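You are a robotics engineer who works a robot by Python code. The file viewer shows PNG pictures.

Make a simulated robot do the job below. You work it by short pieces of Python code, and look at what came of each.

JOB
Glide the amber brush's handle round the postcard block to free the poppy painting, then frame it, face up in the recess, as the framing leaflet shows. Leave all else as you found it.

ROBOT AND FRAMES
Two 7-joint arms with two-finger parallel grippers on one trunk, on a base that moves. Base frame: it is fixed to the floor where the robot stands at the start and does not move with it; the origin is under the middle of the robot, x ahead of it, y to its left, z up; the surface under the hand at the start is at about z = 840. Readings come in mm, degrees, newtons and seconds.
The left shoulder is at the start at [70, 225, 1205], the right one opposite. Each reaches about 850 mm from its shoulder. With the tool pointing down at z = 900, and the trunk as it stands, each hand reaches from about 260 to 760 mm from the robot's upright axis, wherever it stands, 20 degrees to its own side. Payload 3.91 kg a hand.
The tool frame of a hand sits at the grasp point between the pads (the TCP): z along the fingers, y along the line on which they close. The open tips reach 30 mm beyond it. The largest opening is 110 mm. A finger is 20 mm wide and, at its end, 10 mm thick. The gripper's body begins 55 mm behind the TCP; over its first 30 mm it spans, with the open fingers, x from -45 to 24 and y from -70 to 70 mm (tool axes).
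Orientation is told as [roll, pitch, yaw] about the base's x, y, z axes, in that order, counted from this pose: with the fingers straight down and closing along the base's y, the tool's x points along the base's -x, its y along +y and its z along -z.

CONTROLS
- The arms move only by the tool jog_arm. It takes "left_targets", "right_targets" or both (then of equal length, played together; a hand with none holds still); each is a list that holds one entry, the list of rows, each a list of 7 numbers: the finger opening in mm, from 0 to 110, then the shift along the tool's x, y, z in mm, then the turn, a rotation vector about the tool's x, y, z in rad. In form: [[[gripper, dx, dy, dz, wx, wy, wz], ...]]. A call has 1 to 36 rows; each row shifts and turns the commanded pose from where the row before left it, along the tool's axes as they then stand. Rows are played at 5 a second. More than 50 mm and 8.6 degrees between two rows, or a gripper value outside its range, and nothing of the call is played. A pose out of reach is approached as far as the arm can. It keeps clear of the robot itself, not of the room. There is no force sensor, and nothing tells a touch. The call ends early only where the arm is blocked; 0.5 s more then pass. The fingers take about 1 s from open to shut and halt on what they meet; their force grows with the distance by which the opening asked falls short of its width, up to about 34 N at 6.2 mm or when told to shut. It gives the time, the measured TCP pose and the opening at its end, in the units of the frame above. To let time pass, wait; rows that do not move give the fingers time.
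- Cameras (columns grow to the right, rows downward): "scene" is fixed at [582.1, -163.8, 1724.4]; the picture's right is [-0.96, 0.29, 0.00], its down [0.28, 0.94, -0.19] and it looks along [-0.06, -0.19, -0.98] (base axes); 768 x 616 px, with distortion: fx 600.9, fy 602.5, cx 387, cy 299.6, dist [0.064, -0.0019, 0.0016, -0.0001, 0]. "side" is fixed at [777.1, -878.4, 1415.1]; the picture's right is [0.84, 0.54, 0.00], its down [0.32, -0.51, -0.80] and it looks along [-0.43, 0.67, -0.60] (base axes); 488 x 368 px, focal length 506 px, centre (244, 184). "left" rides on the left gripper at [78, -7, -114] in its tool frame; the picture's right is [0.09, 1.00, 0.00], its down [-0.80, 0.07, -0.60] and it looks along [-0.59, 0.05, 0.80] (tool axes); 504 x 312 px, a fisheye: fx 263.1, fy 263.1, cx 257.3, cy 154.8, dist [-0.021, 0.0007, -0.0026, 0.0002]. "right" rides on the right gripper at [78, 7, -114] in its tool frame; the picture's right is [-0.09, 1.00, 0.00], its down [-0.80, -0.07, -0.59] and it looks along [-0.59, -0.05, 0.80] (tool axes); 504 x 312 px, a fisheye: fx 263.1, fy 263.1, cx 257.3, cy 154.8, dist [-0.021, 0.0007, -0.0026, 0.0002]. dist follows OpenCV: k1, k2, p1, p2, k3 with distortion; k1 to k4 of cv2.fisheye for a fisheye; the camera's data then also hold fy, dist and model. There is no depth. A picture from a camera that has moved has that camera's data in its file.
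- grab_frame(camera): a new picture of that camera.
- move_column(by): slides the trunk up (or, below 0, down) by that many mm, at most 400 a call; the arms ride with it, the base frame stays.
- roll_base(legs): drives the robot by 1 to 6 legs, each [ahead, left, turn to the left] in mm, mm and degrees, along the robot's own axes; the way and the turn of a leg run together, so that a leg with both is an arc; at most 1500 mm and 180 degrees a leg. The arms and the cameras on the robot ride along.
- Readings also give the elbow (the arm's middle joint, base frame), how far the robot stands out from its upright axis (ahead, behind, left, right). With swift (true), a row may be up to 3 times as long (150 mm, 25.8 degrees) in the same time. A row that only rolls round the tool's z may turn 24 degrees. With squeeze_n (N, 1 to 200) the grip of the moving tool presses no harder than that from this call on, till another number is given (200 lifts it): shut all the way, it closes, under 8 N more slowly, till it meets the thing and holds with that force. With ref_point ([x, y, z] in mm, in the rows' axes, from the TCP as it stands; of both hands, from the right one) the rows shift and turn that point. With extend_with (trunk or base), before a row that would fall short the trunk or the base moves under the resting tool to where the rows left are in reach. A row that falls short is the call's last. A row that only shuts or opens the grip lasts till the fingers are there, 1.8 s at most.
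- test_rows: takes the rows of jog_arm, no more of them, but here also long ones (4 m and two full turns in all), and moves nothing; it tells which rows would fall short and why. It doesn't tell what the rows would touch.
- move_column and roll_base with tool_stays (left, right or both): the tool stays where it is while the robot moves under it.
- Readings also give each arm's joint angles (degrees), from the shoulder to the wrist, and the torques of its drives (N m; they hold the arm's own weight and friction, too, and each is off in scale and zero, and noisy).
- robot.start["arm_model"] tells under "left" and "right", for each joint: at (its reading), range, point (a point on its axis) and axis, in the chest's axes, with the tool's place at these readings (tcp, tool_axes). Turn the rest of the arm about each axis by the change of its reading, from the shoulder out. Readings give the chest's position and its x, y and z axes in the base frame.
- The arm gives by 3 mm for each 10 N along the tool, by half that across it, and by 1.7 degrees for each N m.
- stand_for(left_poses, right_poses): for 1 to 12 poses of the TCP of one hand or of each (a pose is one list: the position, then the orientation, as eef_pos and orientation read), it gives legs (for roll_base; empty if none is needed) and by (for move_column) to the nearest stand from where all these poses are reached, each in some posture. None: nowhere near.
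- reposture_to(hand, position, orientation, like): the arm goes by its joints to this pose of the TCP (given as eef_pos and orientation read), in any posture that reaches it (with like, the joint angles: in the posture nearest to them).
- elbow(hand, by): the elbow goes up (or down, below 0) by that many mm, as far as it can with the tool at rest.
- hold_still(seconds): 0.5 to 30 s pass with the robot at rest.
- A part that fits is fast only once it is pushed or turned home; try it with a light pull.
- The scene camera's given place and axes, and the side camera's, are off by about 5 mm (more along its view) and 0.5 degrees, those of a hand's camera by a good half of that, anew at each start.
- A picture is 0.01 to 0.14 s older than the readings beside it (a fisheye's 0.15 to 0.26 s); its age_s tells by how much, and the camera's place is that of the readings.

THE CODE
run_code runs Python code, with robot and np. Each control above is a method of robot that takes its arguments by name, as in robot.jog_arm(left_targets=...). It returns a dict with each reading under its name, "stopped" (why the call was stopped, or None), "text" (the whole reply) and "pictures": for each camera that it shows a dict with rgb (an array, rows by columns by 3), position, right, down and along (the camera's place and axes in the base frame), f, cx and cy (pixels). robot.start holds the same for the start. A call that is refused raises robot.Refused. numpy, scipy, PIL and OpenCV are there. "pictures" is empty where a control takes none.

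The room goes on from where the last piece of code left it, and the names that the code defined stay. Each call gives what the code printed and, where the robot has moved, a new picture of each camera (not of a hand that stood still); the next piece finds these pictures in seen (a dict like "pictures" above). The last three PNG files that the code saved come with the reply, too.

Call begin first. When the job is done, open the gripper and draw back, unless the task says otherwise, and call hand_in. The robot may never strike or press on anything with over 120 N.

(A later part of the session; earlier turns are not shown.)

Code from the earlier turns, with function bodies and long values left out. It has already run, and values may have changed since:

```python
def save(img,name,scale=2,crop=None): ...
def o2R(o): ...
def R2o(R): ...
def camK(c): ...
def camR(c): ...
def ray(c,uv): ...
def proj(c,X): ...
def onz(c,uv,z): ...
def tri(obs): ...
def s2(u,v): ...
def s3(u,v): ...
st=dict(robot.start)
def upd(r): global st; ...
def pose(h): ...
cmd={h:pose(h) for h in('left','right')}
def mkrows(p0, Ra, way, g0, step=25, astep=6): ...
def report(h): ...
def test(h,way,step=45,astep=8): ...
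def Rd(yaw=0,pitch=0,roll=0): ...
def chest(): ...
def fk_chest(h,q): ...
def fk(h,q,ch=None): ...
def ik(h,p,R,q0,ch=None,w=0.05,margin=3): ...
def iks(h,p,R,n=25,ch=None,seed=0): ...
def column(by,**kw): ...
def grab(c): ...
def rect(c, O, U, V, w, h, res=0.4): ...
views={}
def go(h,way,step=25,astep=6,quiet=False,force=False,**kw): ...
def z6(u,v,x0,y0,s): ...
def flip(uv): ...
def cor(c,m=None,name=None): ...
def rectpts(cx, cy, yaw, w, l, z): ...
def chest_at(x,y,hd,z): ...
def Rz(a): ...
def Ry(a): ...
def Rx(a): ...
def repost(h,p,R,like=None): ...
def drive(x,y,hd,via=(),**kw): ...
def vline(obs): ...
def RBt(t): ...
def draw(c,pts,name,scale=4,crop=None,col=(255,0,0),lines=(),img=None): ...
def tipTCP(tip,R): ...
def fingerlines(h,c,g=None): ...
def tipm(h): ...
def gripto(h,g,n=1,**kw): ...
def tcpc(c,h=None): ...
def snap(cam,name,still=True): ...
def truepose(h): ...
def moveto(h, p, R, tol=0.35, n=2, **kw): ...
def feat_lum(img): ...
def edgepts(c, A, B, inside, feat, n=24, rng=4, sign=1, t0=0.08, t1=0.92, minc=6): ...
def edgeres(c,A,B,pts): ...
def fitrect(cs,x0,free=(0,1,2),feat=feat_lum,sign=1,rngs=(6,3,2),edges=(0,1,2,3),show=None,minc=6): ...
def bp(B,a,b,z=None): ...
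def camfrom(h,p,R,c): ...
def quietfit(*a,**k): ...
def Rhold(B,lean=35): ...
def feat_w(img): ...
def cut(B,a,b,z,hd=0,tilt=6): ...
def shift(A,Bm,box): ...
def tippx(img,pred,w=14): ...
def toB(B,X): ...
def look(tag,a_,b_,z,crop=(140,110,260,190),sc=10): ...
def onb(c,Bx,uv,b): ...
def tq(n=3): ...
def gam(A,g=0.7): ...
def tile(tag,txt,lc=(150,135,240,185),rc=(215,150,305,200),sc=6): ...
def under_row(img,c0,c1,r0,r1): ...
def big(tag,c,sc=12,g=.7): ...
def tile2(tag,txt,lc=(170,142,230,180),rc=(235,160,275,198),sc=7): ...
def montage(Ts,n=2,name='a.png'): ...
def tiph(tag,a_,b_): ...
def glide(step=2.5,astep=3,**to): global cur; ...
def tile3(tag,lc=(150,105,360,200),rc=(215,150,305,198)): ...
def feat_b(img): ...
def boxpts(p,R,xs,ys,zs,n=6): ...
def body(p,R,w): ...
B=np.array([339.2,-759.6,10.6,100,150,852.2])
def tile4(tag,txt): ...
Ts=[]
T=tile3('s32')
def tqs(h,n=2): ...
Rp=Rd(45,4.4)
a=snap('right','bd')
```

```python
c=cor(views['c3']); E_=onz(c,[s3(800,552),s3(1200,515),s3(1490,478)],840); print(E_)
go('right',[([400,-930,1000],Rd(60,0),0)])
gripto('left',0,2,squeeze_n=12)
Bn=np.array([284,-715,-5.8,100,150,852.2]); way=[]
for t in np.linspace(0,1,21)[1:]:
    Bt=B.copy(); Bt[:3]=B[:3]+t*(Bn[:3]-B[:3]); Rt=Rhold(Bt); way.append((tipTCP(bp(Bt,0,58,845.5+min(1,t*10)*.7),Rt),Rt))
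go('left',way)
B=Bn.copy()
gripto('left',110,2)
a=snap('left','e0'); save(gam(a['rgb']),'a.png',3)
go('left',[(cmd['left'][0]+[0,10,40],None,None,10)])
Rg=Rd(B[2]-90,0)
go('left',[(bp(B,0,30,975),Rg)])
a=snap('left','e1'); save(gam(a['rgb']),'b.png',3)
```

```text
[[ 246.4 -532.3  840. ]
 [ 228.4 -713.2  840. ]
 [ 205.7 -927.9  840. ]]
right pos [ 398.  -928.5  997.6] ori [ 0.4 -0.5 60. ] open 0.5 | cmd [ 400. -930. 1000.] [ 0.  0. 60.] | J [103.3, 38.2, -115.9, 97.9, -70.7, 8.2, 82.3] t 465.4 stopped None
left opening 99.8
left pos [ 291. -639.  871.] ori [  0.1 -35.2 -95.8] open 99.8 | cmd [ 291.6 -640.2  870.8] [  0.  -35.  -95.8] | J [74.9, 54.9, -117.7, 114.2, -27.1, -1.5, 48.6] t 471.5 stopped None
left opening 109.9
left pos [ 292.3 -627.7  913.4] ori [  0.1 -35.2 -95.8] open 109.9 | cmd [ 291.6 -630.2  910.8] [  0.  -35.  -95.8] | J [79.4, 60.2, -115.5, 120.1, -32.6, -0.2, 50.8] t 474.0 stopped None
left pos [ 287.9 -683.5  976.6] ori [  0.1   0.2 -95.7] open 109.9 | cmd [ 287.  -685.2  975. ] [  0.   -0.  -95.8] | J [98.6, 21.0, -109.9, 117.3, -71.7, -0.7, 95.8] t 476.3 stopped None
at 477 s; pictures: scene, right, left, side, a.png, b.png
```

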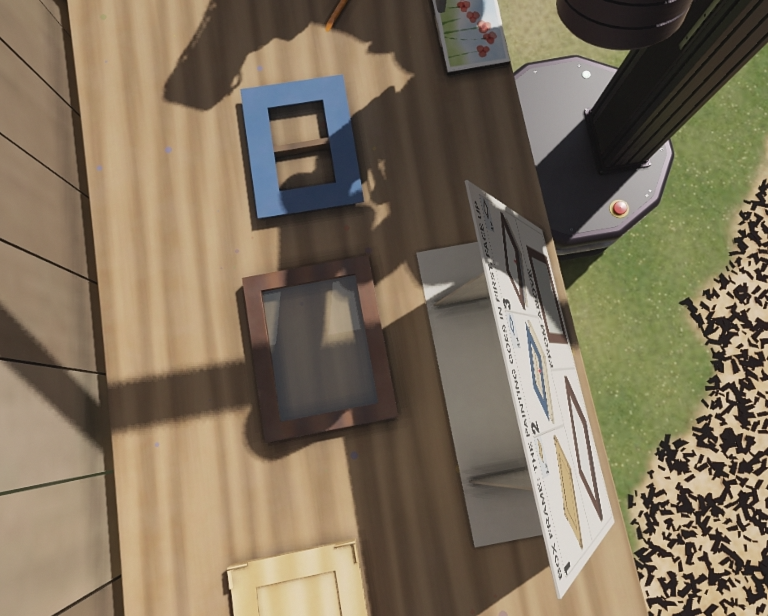

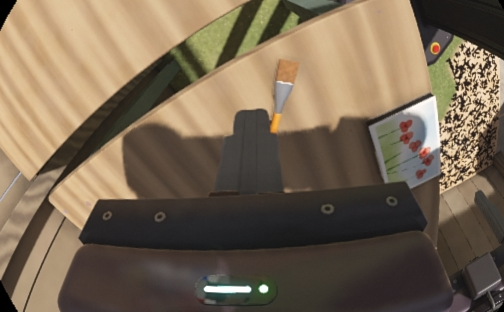

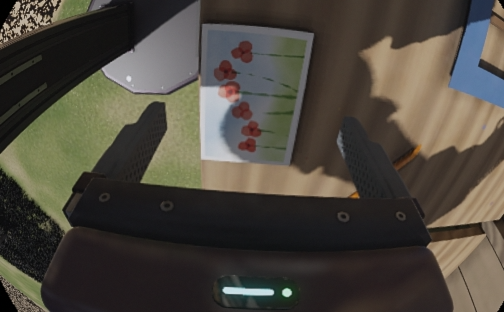

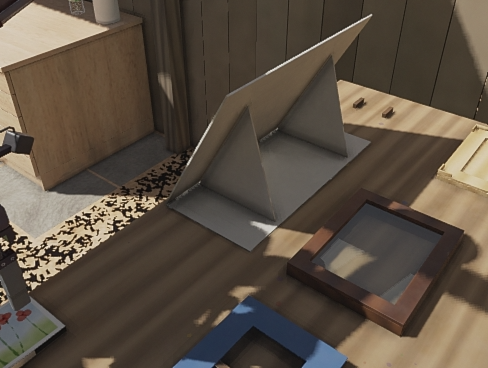

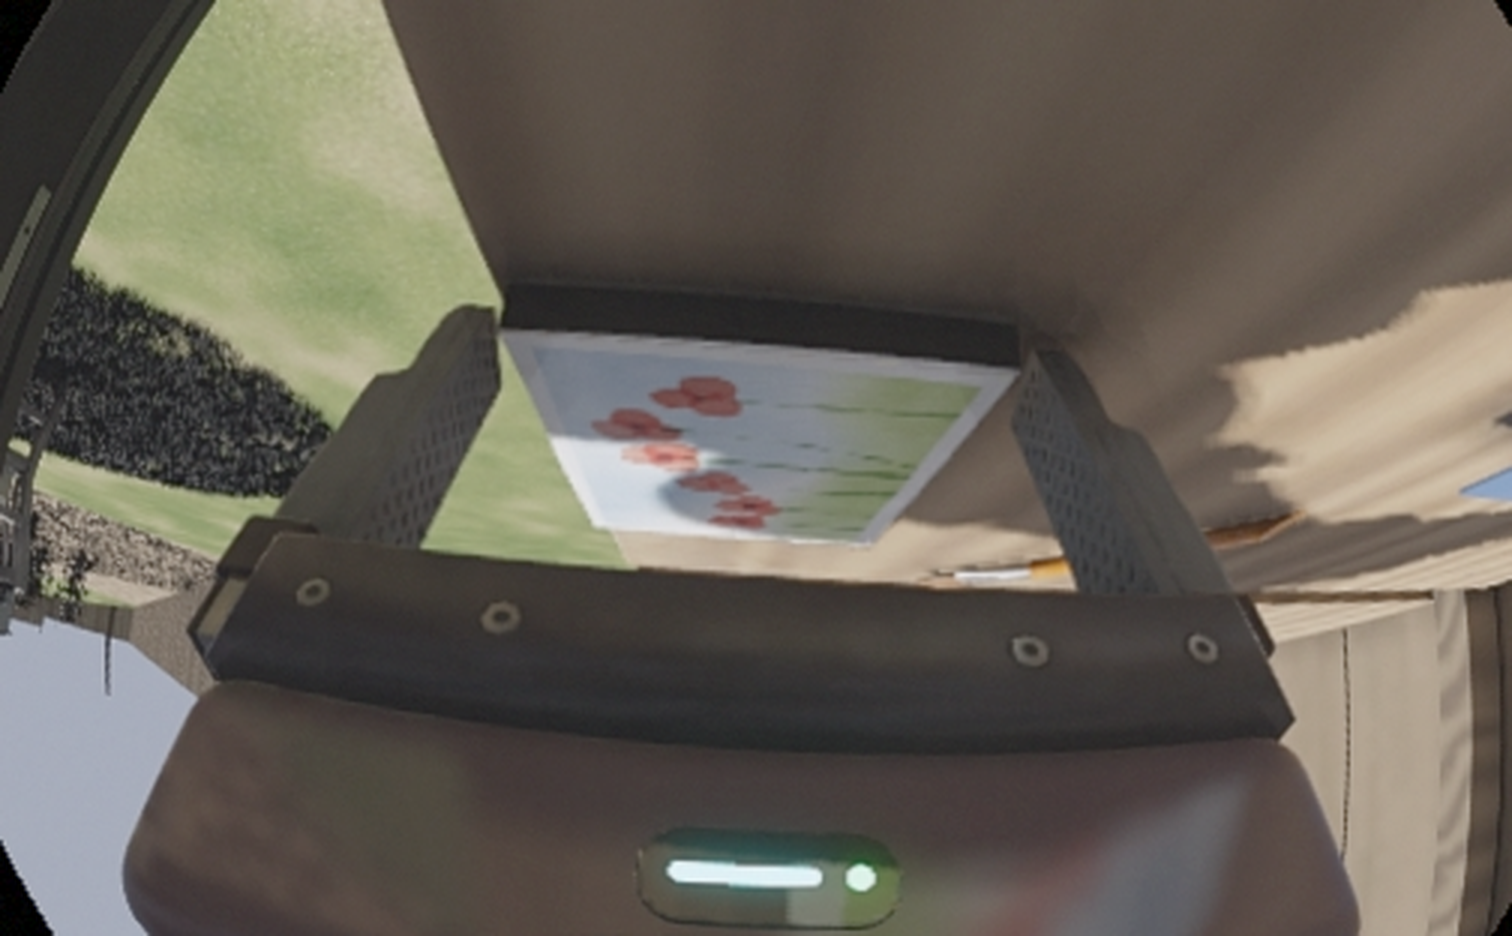

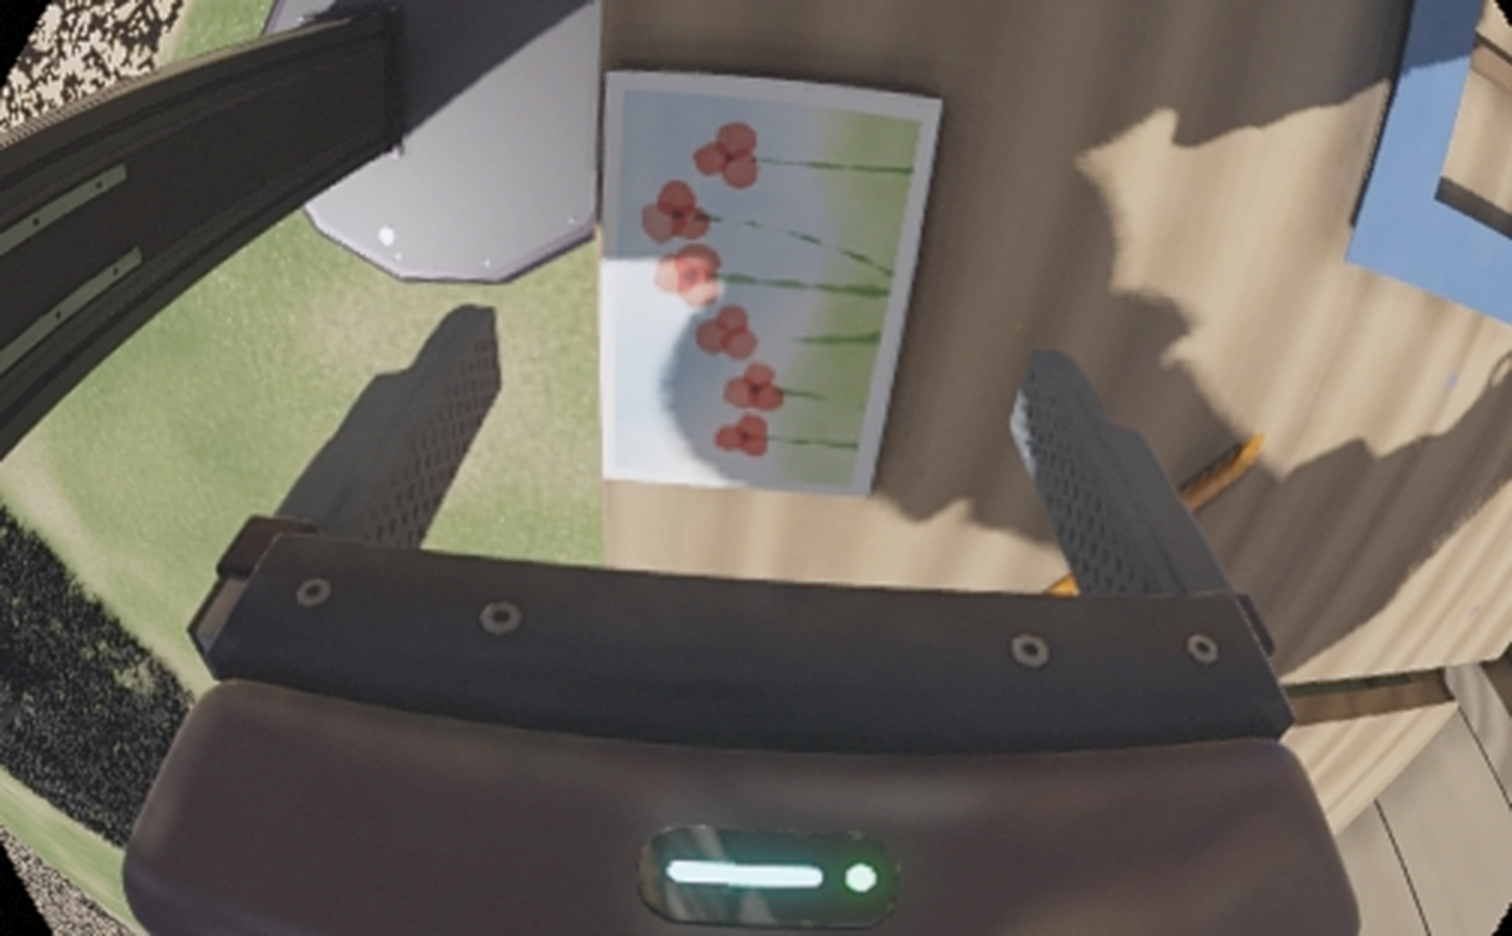

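```python
a=views['e1']; SH=fitrect([cor(camfrom('left',*cmd['left'],a))],[*B[:5],850],free=(0,1,2,5),feat=feat_w,rngs=(6,3,2))
B[:3]=SH[:3]
Rg=Rd(B[2]+180,0)
go('left',[(tipTCP(bp(B,18,0,900),Rg),Rg,50),(tipTCP(bp(B,18,0,856),Rg),Rg,50,10)],astep=8)
a=snap('left','d0'); prev=a
for z in(853,852,851.2,850.4,849.6):
    go('left',[(tipTCP(bp(B,18,0,z),Rg),Rg)],quiet=True,force=True); t_=tqs('left',3); a=snap('left','d1',still=False)
    print(z,t_,shift(views['d0']['rgb'],a['rgb'],(90,60,170,120)),shift(views['d0']['rgb'],a['rgb'],(345,70,410,140)))
save(gam(a['rgb']),'a.png',3)
```

```text
fit [282.44, -714.77, -5.94, 100.0, 150.0, 851.61] n [24, 24, 24, 24] med 0.19
left pos [ 301.2 -713.9  887.2] ori [ -0.1   0.2 174. ] open 58.0 | cmd [ 300.3 -716.6  886. ] [  0.    0.  174.1] | J [96.4, 7.3, -126.1, 103.6, -54.3, -1.9, 4.3] t 480.7 stopped None
853 [14.36, 0.83, 6.8, 0.09, 0.01, 0.0, 0.05] [0.37, 0.6, 1.0] [2.56, 1.05, 1.0]
852 [14.29, 0.92, 6.77, 0.24, 0.04, 0.02, 0.07] [-1.62, 1.37, 1.0] [1.51, 1.54, 1.0]
851.2 [13.77, 0.77, 6.43, 0.35, -0.01, -0.0, 0.07] [-2.01, 2.25, 1.0] [2.41, 2.53, 1.0]
850.4 [13.69, 0.71, 6.28, -0.14, -0.06, 0.01, 0.08] [-2.02, 2.23, 1.0] [2.4, 2.48, 1.0]
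849.6 [12.96, 0.37, 5.83, -0.09, 0.15, -0.06, 0.05] [-2.98, 2.48, 1.0] [1.94, 2.6, 1.0]
at 492 s; pictures: scene, left, side, a.png
```

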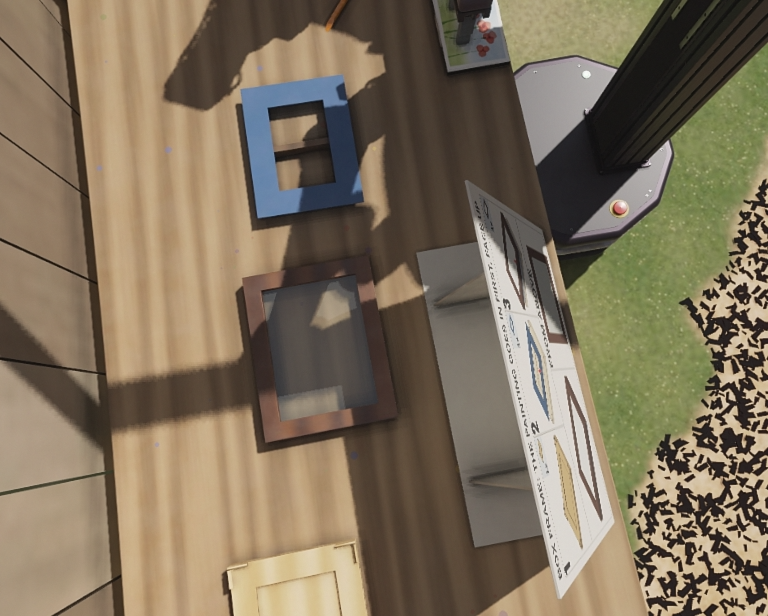

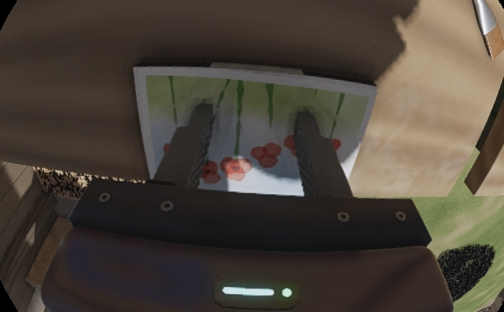

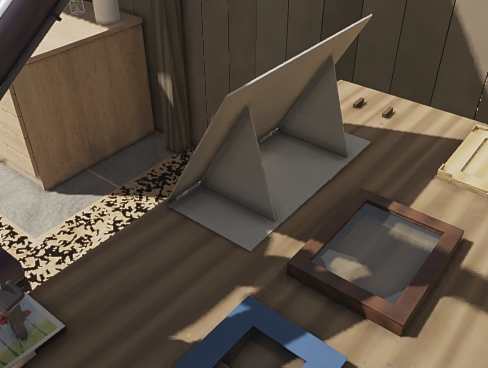

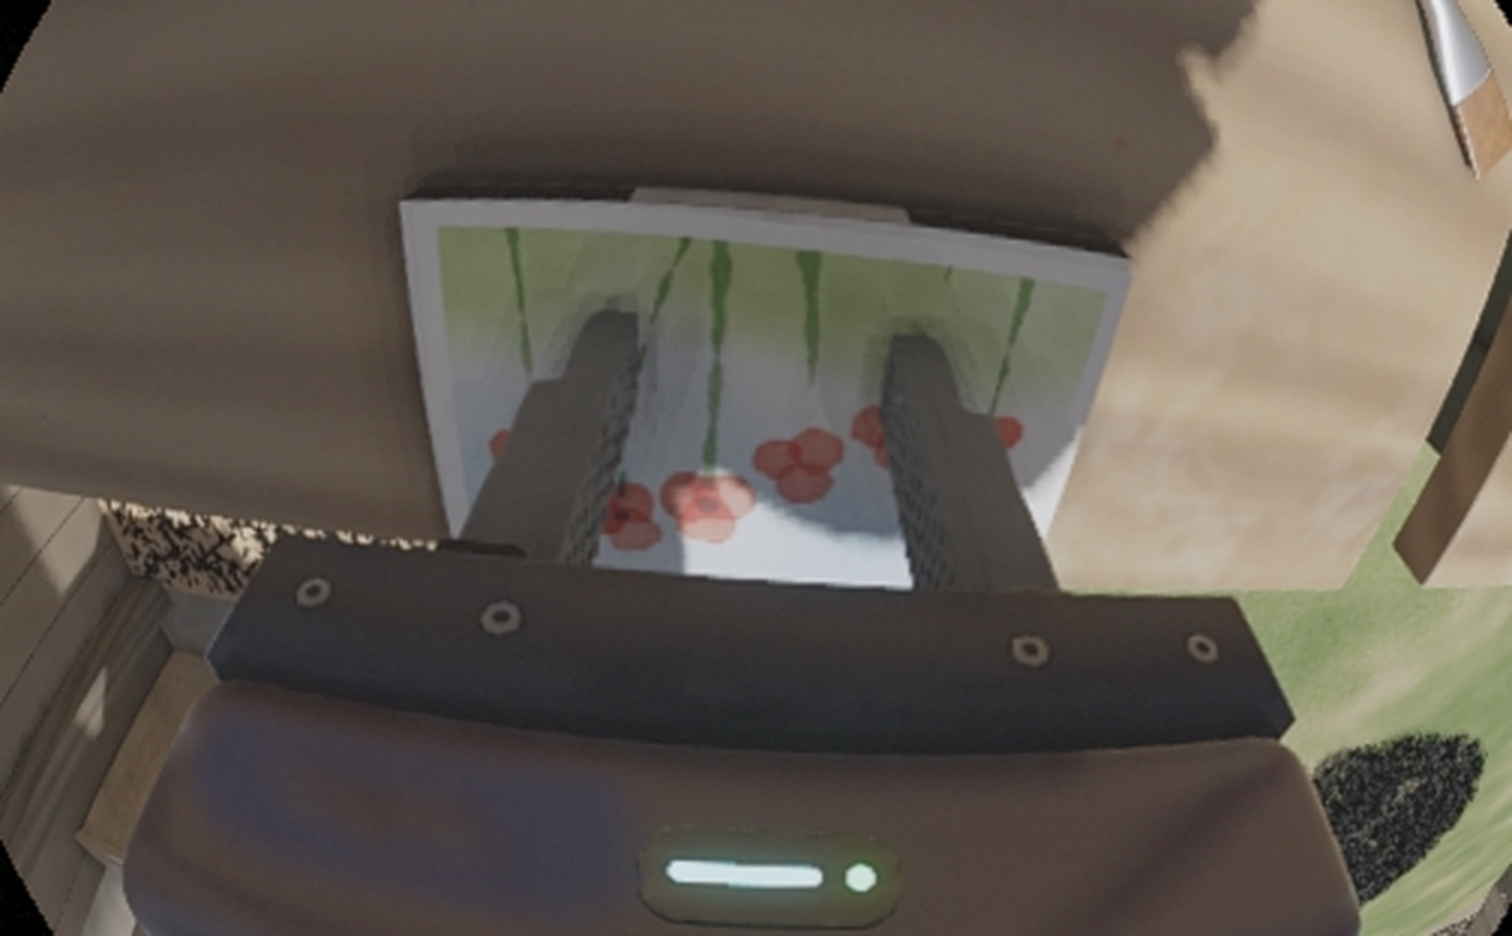

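```python
go('left',[(tipTCP(bp(B,18,0,850.4),Rg),Rg)],quiet=True,force=True)
go('left',[(tipTCP(bp(B,10,0,850.4),Rg),Rg)],quiet=True,force=True,step=1.5)
print(tqs('left',2)); a=snap('left','d2',still=False); save(gam(a['rgb']),'a.png',3)
```

```text
[13.64, 0.75, 6.1, 0.04, -0.08, 0.11, 0.04]
at 495 s; pictures: scene, left, side, a.png
```

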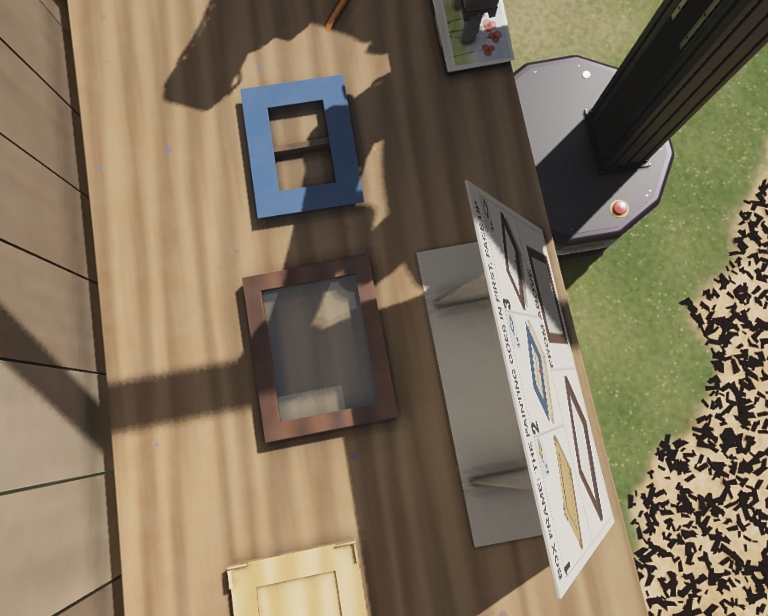

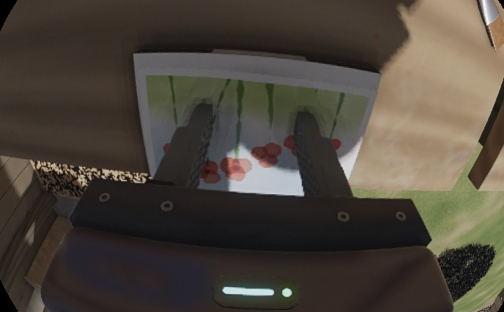

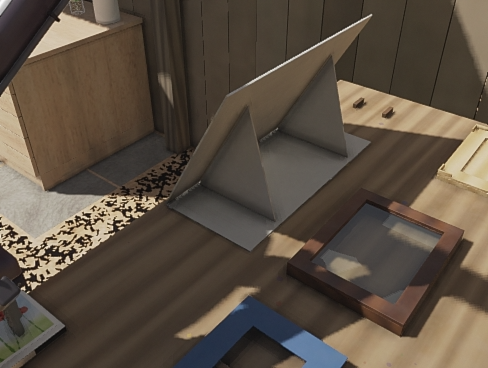

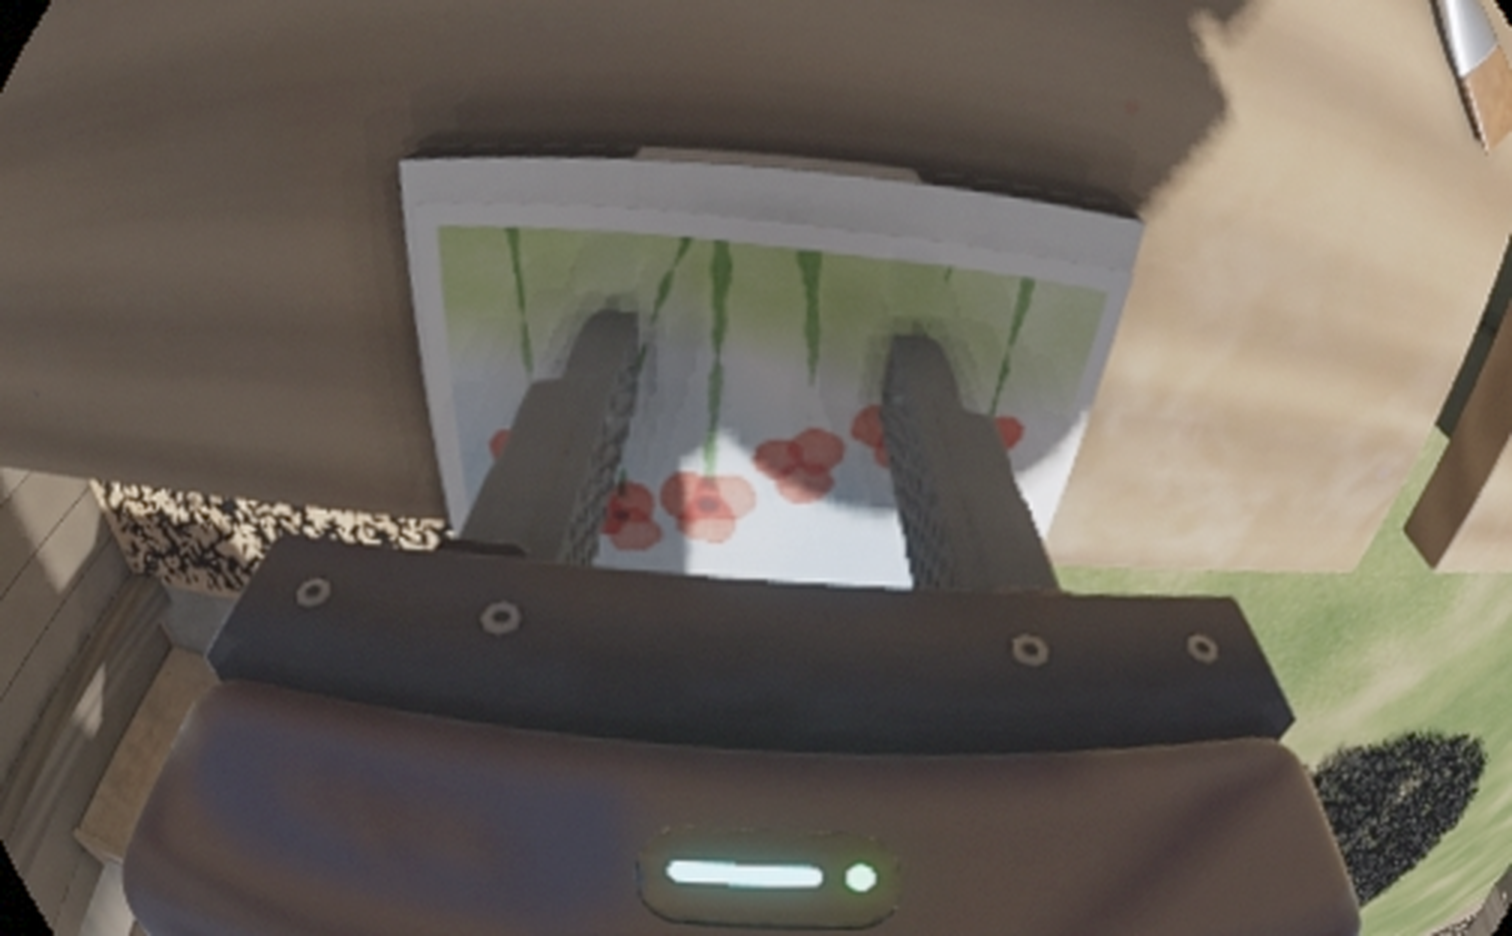

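```python
go('left',[(tipTCP(bp(B,-10,0,850.4),Rg),Rg)],quiet=True,force=True,step=2)
go('left',[(tipTCP(bp(B,-10,0,858),Rg),Rg,None,2),(bp(B,-30,0,975),Rg,110)])
a=snap('left','d3'); save(gam(a['rgb']),'a.png',3)
def Rpinch(hd,th,side):
    z=np.array([np.cos(np.radians(th)),0,-np.sin(np.radians(th))]); x=np.array([0,side,0.]); return Rz(hd)@np.c_[x,np.cross(z,x),z]
for side in(1,-1):
    print('side',side)
    R=Rpinch(-6,4,side); p=tipTCP(bp(B,-58,0,852),R)
    for base in((-72,-691,-6.5,1300),(-250,-800,-6.5,1300)):
        ch=chest_at(*base); sol=iks('left',p,R,12,ch)
        for m,q in sol[:3]: print('  pick',base[:2],round(m),q,fk('left',q,ch)[2][3])
    R=Rpinch(-5.3,28,side); p=tipTCP([735,87,880],R)
    for base in((120,-60,-6,1300),(230,-130,-6,1300)):
        ch=chest_at(*base); sol=iks('left',p,R,12,ch)
        for m,q in sol[:3]: print('  place',base[:2],round(m),q,fk('left',q,ch)[2][3])
```

```text
left pos [ 253.  -710.8  977.5] ori [ -0.2   0.3 174.1] open 110.1 | cmd [ 252.6 -711.7  975. ] [  0.    0.  174.1] | J [106.5, 11.2, -116.0, 120.1, -62.7, 2.7, 16.5] t 499.1 stopped None
side 1
  pick (-72, -691) 26 [-38.    3.2 -49.5  89.2  52.7  34.2 -85.2] [-151.3 -455.4 1054.7]
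  pick (-72, -691) 19 [-46.9  -4.5 -36.1  92.4  31.6  40.6 -97.4] [-187.3 -488.  1083.9]
  pick (-72, -691) 12 [ -51.7  -10.8  -27.4   93.7   15.5   43.  -106.8] [-202.8 -516.8 1103.9]
  pick (-250, -800) 40 [-20.6  18.1 -38.6  92.9  43.8  13.3 -73.2] [-232.9 -495.2 1023.3]
  pick (-250, -800) 29 [-28.4   6.3 -22.3  95.   24.8  19.4 -85.3] [-277.9 -546.5 1027.5]
  pick (-250, -800) 25 [-30.    2.3 -17.8  95.5  18.7  20.6 -89.2] [-287.6 -564.7 1030. ]
  place (120, -60) 46 [ 49.6  52.  -99.6  98.   28.2 -44.9 -14.1] [ 384.9  362.6 1167.5]
  place (120, -60) 46 [ 46.   52.1 -95.   98.1  28.1 -44.1 -16.6] [ 377.3  363.6 1159.4]
  place (120, -60) 46 [ 39.3  51.8 -86.7  98.1  27.7 -42.8 -21.3] [ 363.   364.  1144.7]
  place (230, -130) 31 [  48.    66.7 -115.7  113.4   51.2  -39.7  -25.3] [ 444.2  342.4 1202.6]
  place (230, -130) 30 [  40.2   67.6 -106.4  113.5   49.4  -38.4  -27.5] [ 430.6  345.5 1194.9]
  place (230, -130) 30 [ 18.9  67.6 -81.7 114.   44.8 -35.2 -32.9] [ 395.7  348.9 1174.9]
side -1
  pick (-72, -691) 16 [-49.4  -7.4 -31.9  93.1  23.9  42.   78.1] [-196.  -501.4 1093.8]
  pick (-72, -691) 3 [-19.2  11.  -75.5  82.4  81.   16.  109.1] [ -66.2 -428.2 1016.3]
  pick (-250, -800) 27 [-29.5   3.6 -19.2  95.4  20.7  20.2  92. ] [-284.8 -558.9 1029.2]
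  pick (-250, -800) 12 [  3.1  31.5 -76.   87.2  72.3  -5.7 124.2] [-120.7 -448.9 1034.2]
  place (120, -60) 45 [ -3.8  23.4 -23.3  98.9  14.9 -31.2 112.9] [ 223.7  266.3 1020.5]
  place (120, -60) 6 [  82.3   41.4 -141.3   98.3   25.3  -52.9 -162.9] [ 459.3  319.6 1253.4]
  place (120, -60) 3 [  77.8   44.4 -135.2   98.2   26.5  -51.5 -169. ] [ 447.6  331.6 1238.7]
  place (230, -130) 28 [-29.9  34.6 -13.2 115.9  16.2 -24.  117.8] [ 232.5  261.9 1073.1]
  place (230, -130) 3 [167.  121.3 137.5 114.9  34.4 -29.6 135.8] [ 325.   335.5 1132.7]
at 500 s; pictures: scene, left, side, a.png
```

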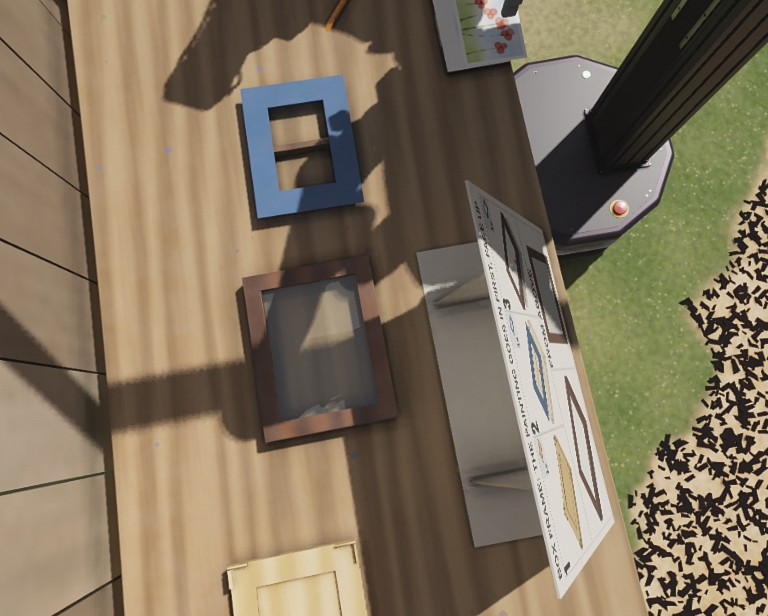

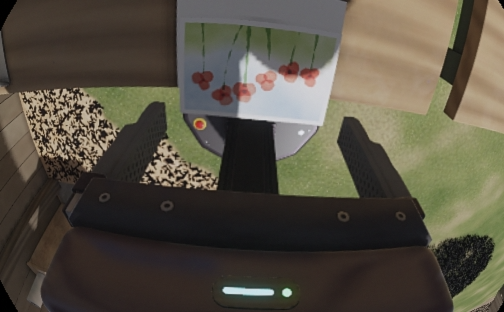

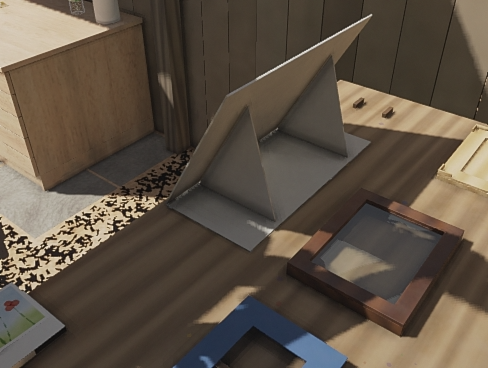

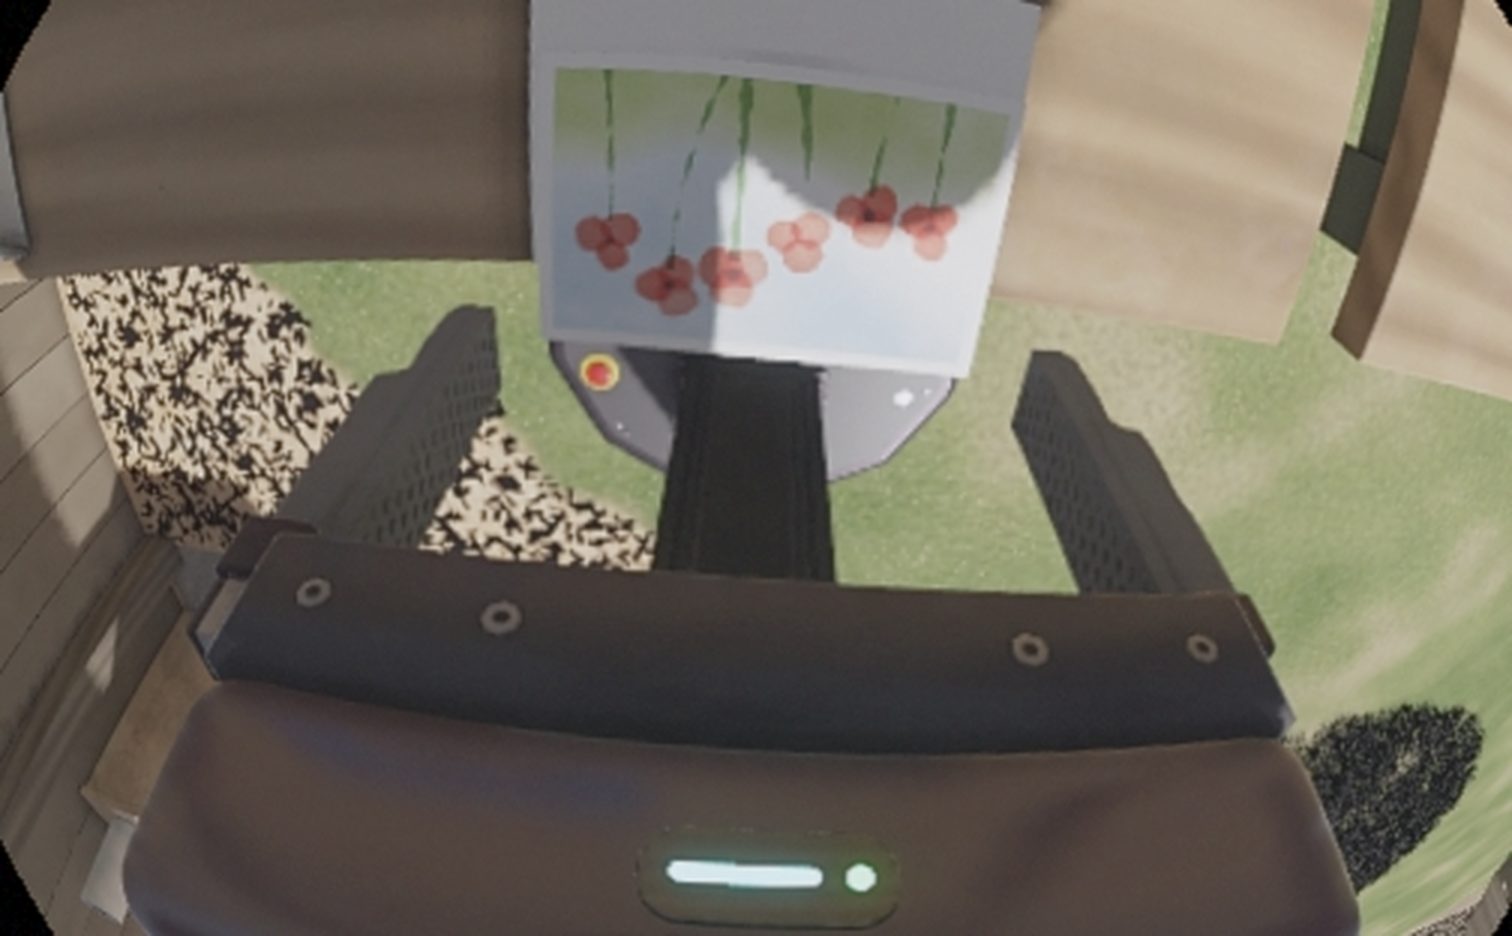

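```python
drive(-260,-780,-6.5)
RP=Rpinch(B[2],3,1)
way=[([110,-700,975],Rd(-96,0),30),([130,-700,930],Rpinch(B[2],45,1)),(tipTCP(bp(B,-115,0,880),RP),RP)]
test('left',way+[(tipTCP(bp(B,-60,0,852),RP),RP)])
```

```text
base [-261.8, -772.6, -6.6] stopped None chest [-254.2, -775.4, 1298.3]
26 left hand would fall short: row 24 (row 24: joint 3, 6 at its end (1 is at the shoulder); short by 5.0 mm and 5.0 degrees; another posture of the arm reaches the last pose; with extend_with the robot looks for a place from which the rows are in reach)
at 502 s; pictures: scene, right, left, side
```

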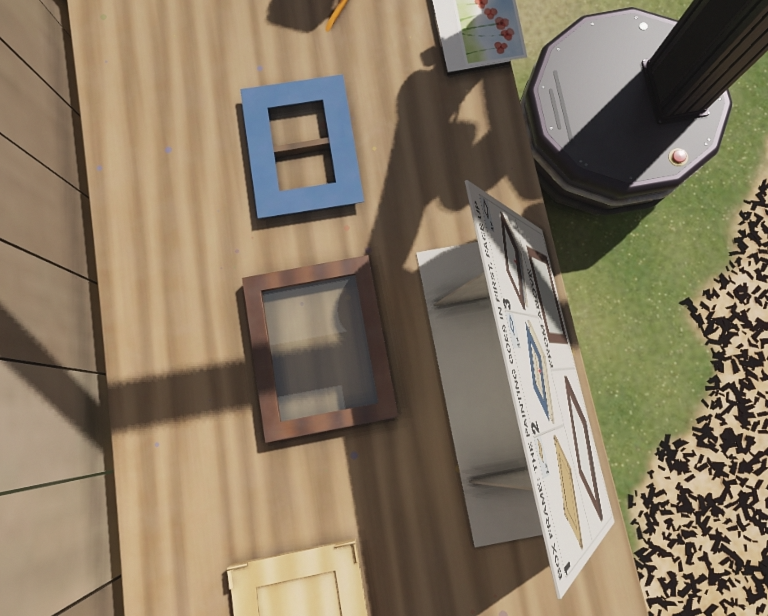

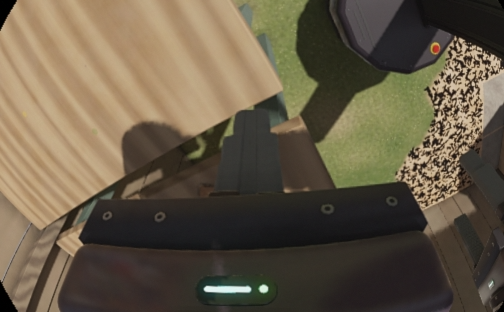

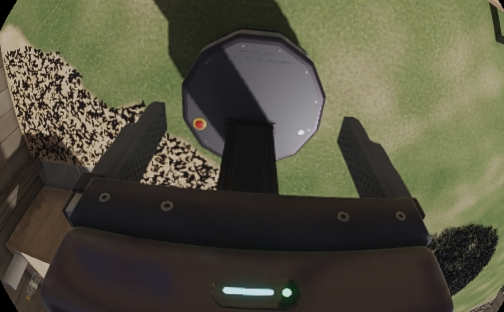

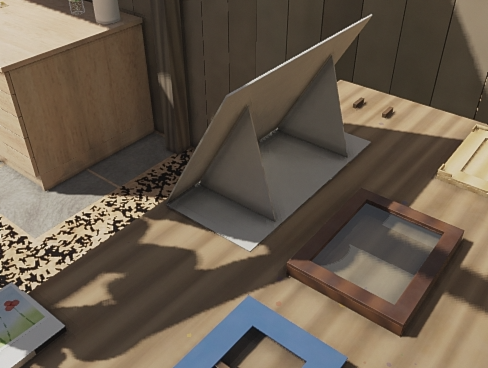

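```python
go('left',way[:2],astep=8)
tp=np.array([90,-690,930.])
q,e=ik('left',tp,RP,[-20,20,-40,100,44,13,-73]); print(q,e)
q0=np.array(st['left_joint angles']); ps=[]
for t in np.linspace(0,1,7):
    p,R,pts=fk('left',q0+(q-q0)*t); print(p,R[:,2].round(2).tolist(),pts[3]); ps.append(p)
ps=np.array(ps); assert ps[:,0].max()<160 or ps[:,2].min()>910
repost('left',tp,RP,q)
go('left',[(tipTCP(bp(B,-110,0,875),RP),RP),(tipTCP(bp(B,-95,0,852),RP),RP,None,8)])
a=snap('left','p0'); save(gam(a['rgb']),'a.png',3)
```

```text
left pos [ 131.1 -699.1  929.5] ori [ 45.    0.  -96.2] open 38.0 | cmd [ 130. -700.  930.] [ 45.   -0.  -95.9] | J [87.8, 19.3, -128.8, 128.0, -81.8, -67.7, 121.1] t 507.1 stopped None
[-35.4  24.4 -46.8 114.9  53.3  15.5 -84.3] 0.019618089894602387
[ 128.8 -696.7  929.9] [0.71, -0.08, -0.7] [ 132.9 -504.  1270.6]
[ -25.4 -799.7  870.3] [0.23, -0.27, -0.94] [ 107.8 -499.5 1175.1]
[-130.9 -921.5  917.2] [-0.17, -0.62, -0.76] [  52.5 -490.6 1094.5]
[ -116.1 -1006.   1007.1] [-0.14, -0.93, -0.34] [ -26.1 -477.9 1038.1]
[  -6.4 -997.6 1043.8] [0.29, -0.96, -0.03] [-118.5 -462.7 1012.1]
[  91.7 -879.1  996.7] [0.78, -0.63, 0.01] [-213.5 -446.  1019.4]
[  90. -690.  930.] [0.99, -0.1, -0.05] [-300.  -429.5 1059. ]
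left pos [  90.2 -690.9  929.5] ori [ 86.9   0.1 -95.9] open 29.8 | cmd [  90. -690.  930.] [ 87.    0.  -95.9] | J [-35.9, 24.3, -46.3, 114.6, 52.9, 16.0, -84.0] t 513.1 stopped None
elbow [-306.3, -432.6, 1064.6]
left pos [ 156.9 -701.8  853.3] ori [ 87.    0.1 -95.9] open 29.8 | cmd [ 158.2 -701.8  853.6] [ 87.    0.  -95.9] | J [-23.1, 15.7, -41.8, 93.5, 47.2, 17.1, -75.9] t 515.1 stopped None
at 516 s; pictures: scene, left, side, a.png
```

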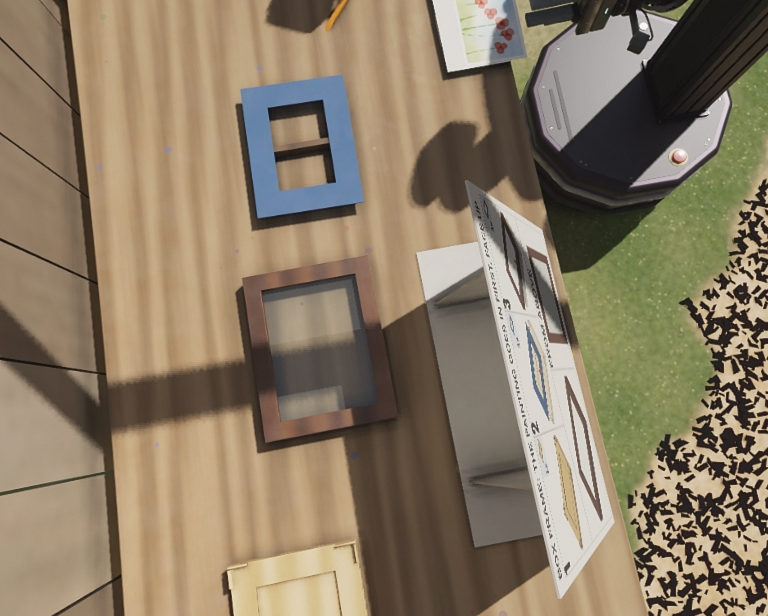

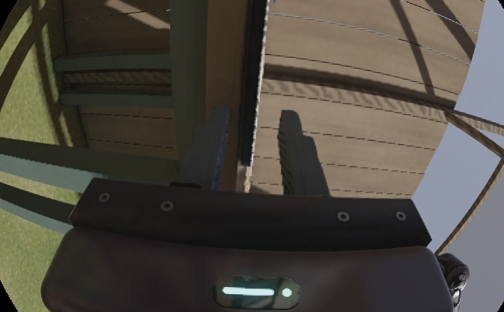

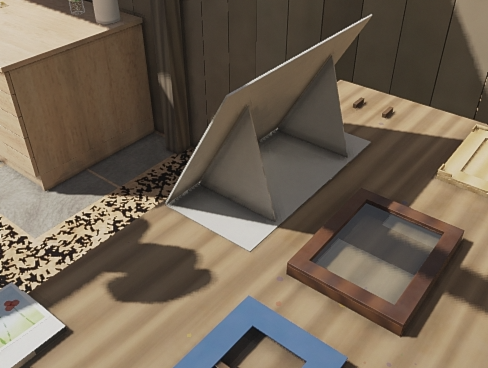

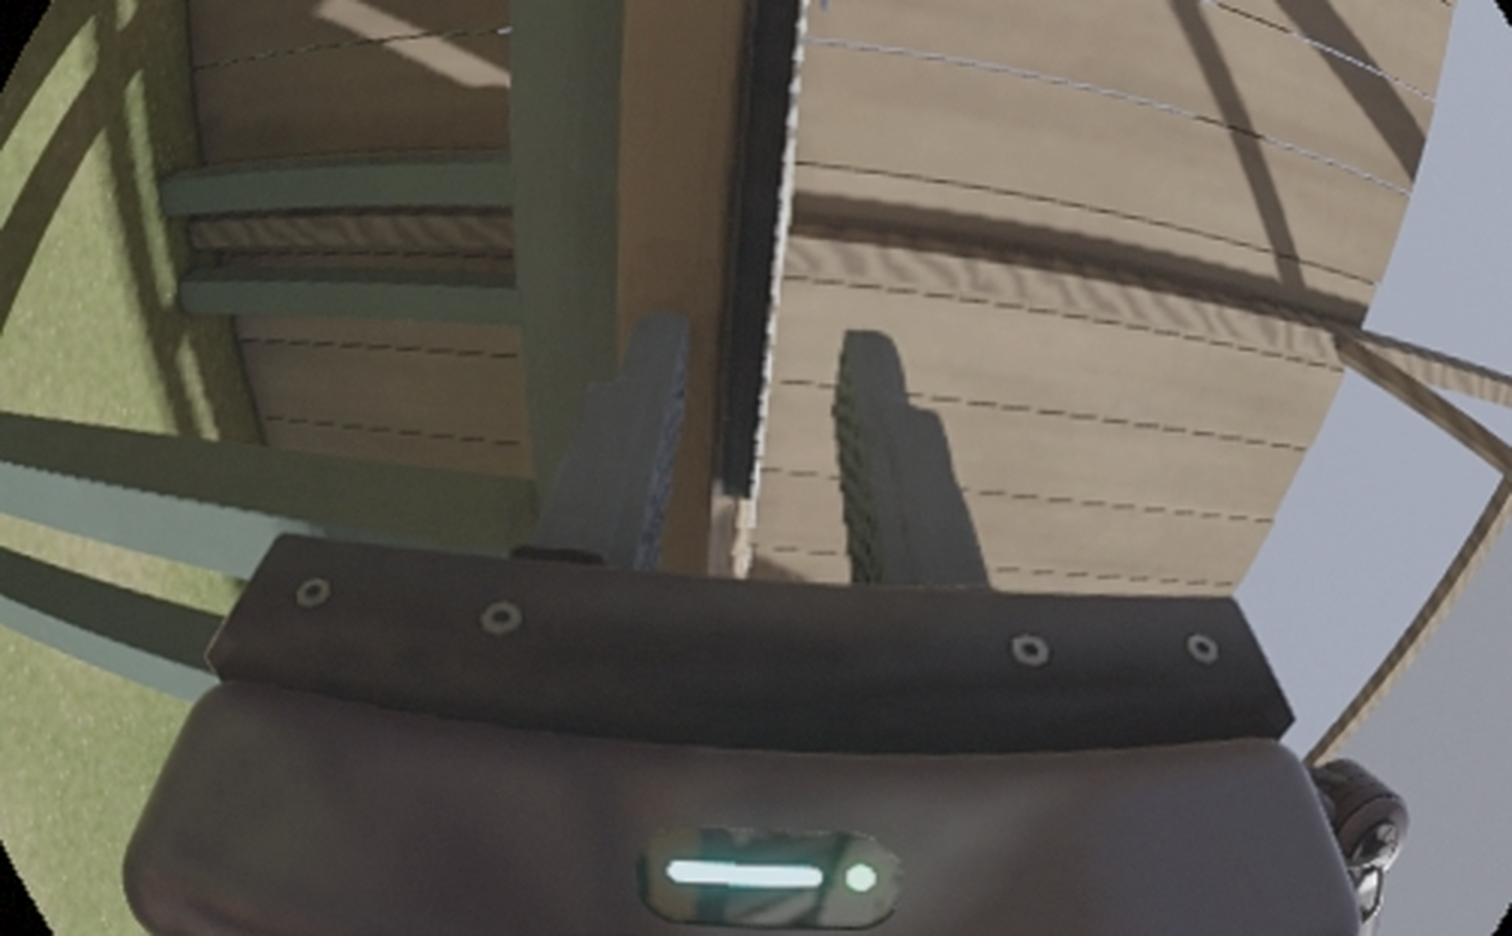

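```python
c=snap('left','pin0'); save(c['rgb'],'a.png',2.5)
c=snap('side','pin0s',False); save(c['rgb'],'b.png',2.5)
c=snap('scene','pin0c',False); save(c['rgb'],'c.png',1.6)
print(cmd['left'][0], tipm('left'), toB(B,tipm('left')) if True else '')
```

```text
[ 158.2 -701.8  853.6] [ 186.3 -704.7  851.5] [[-96.7   0.1 851.5]]
at 516 s; pictures: scene, side, a.png, b.png, c.png
```

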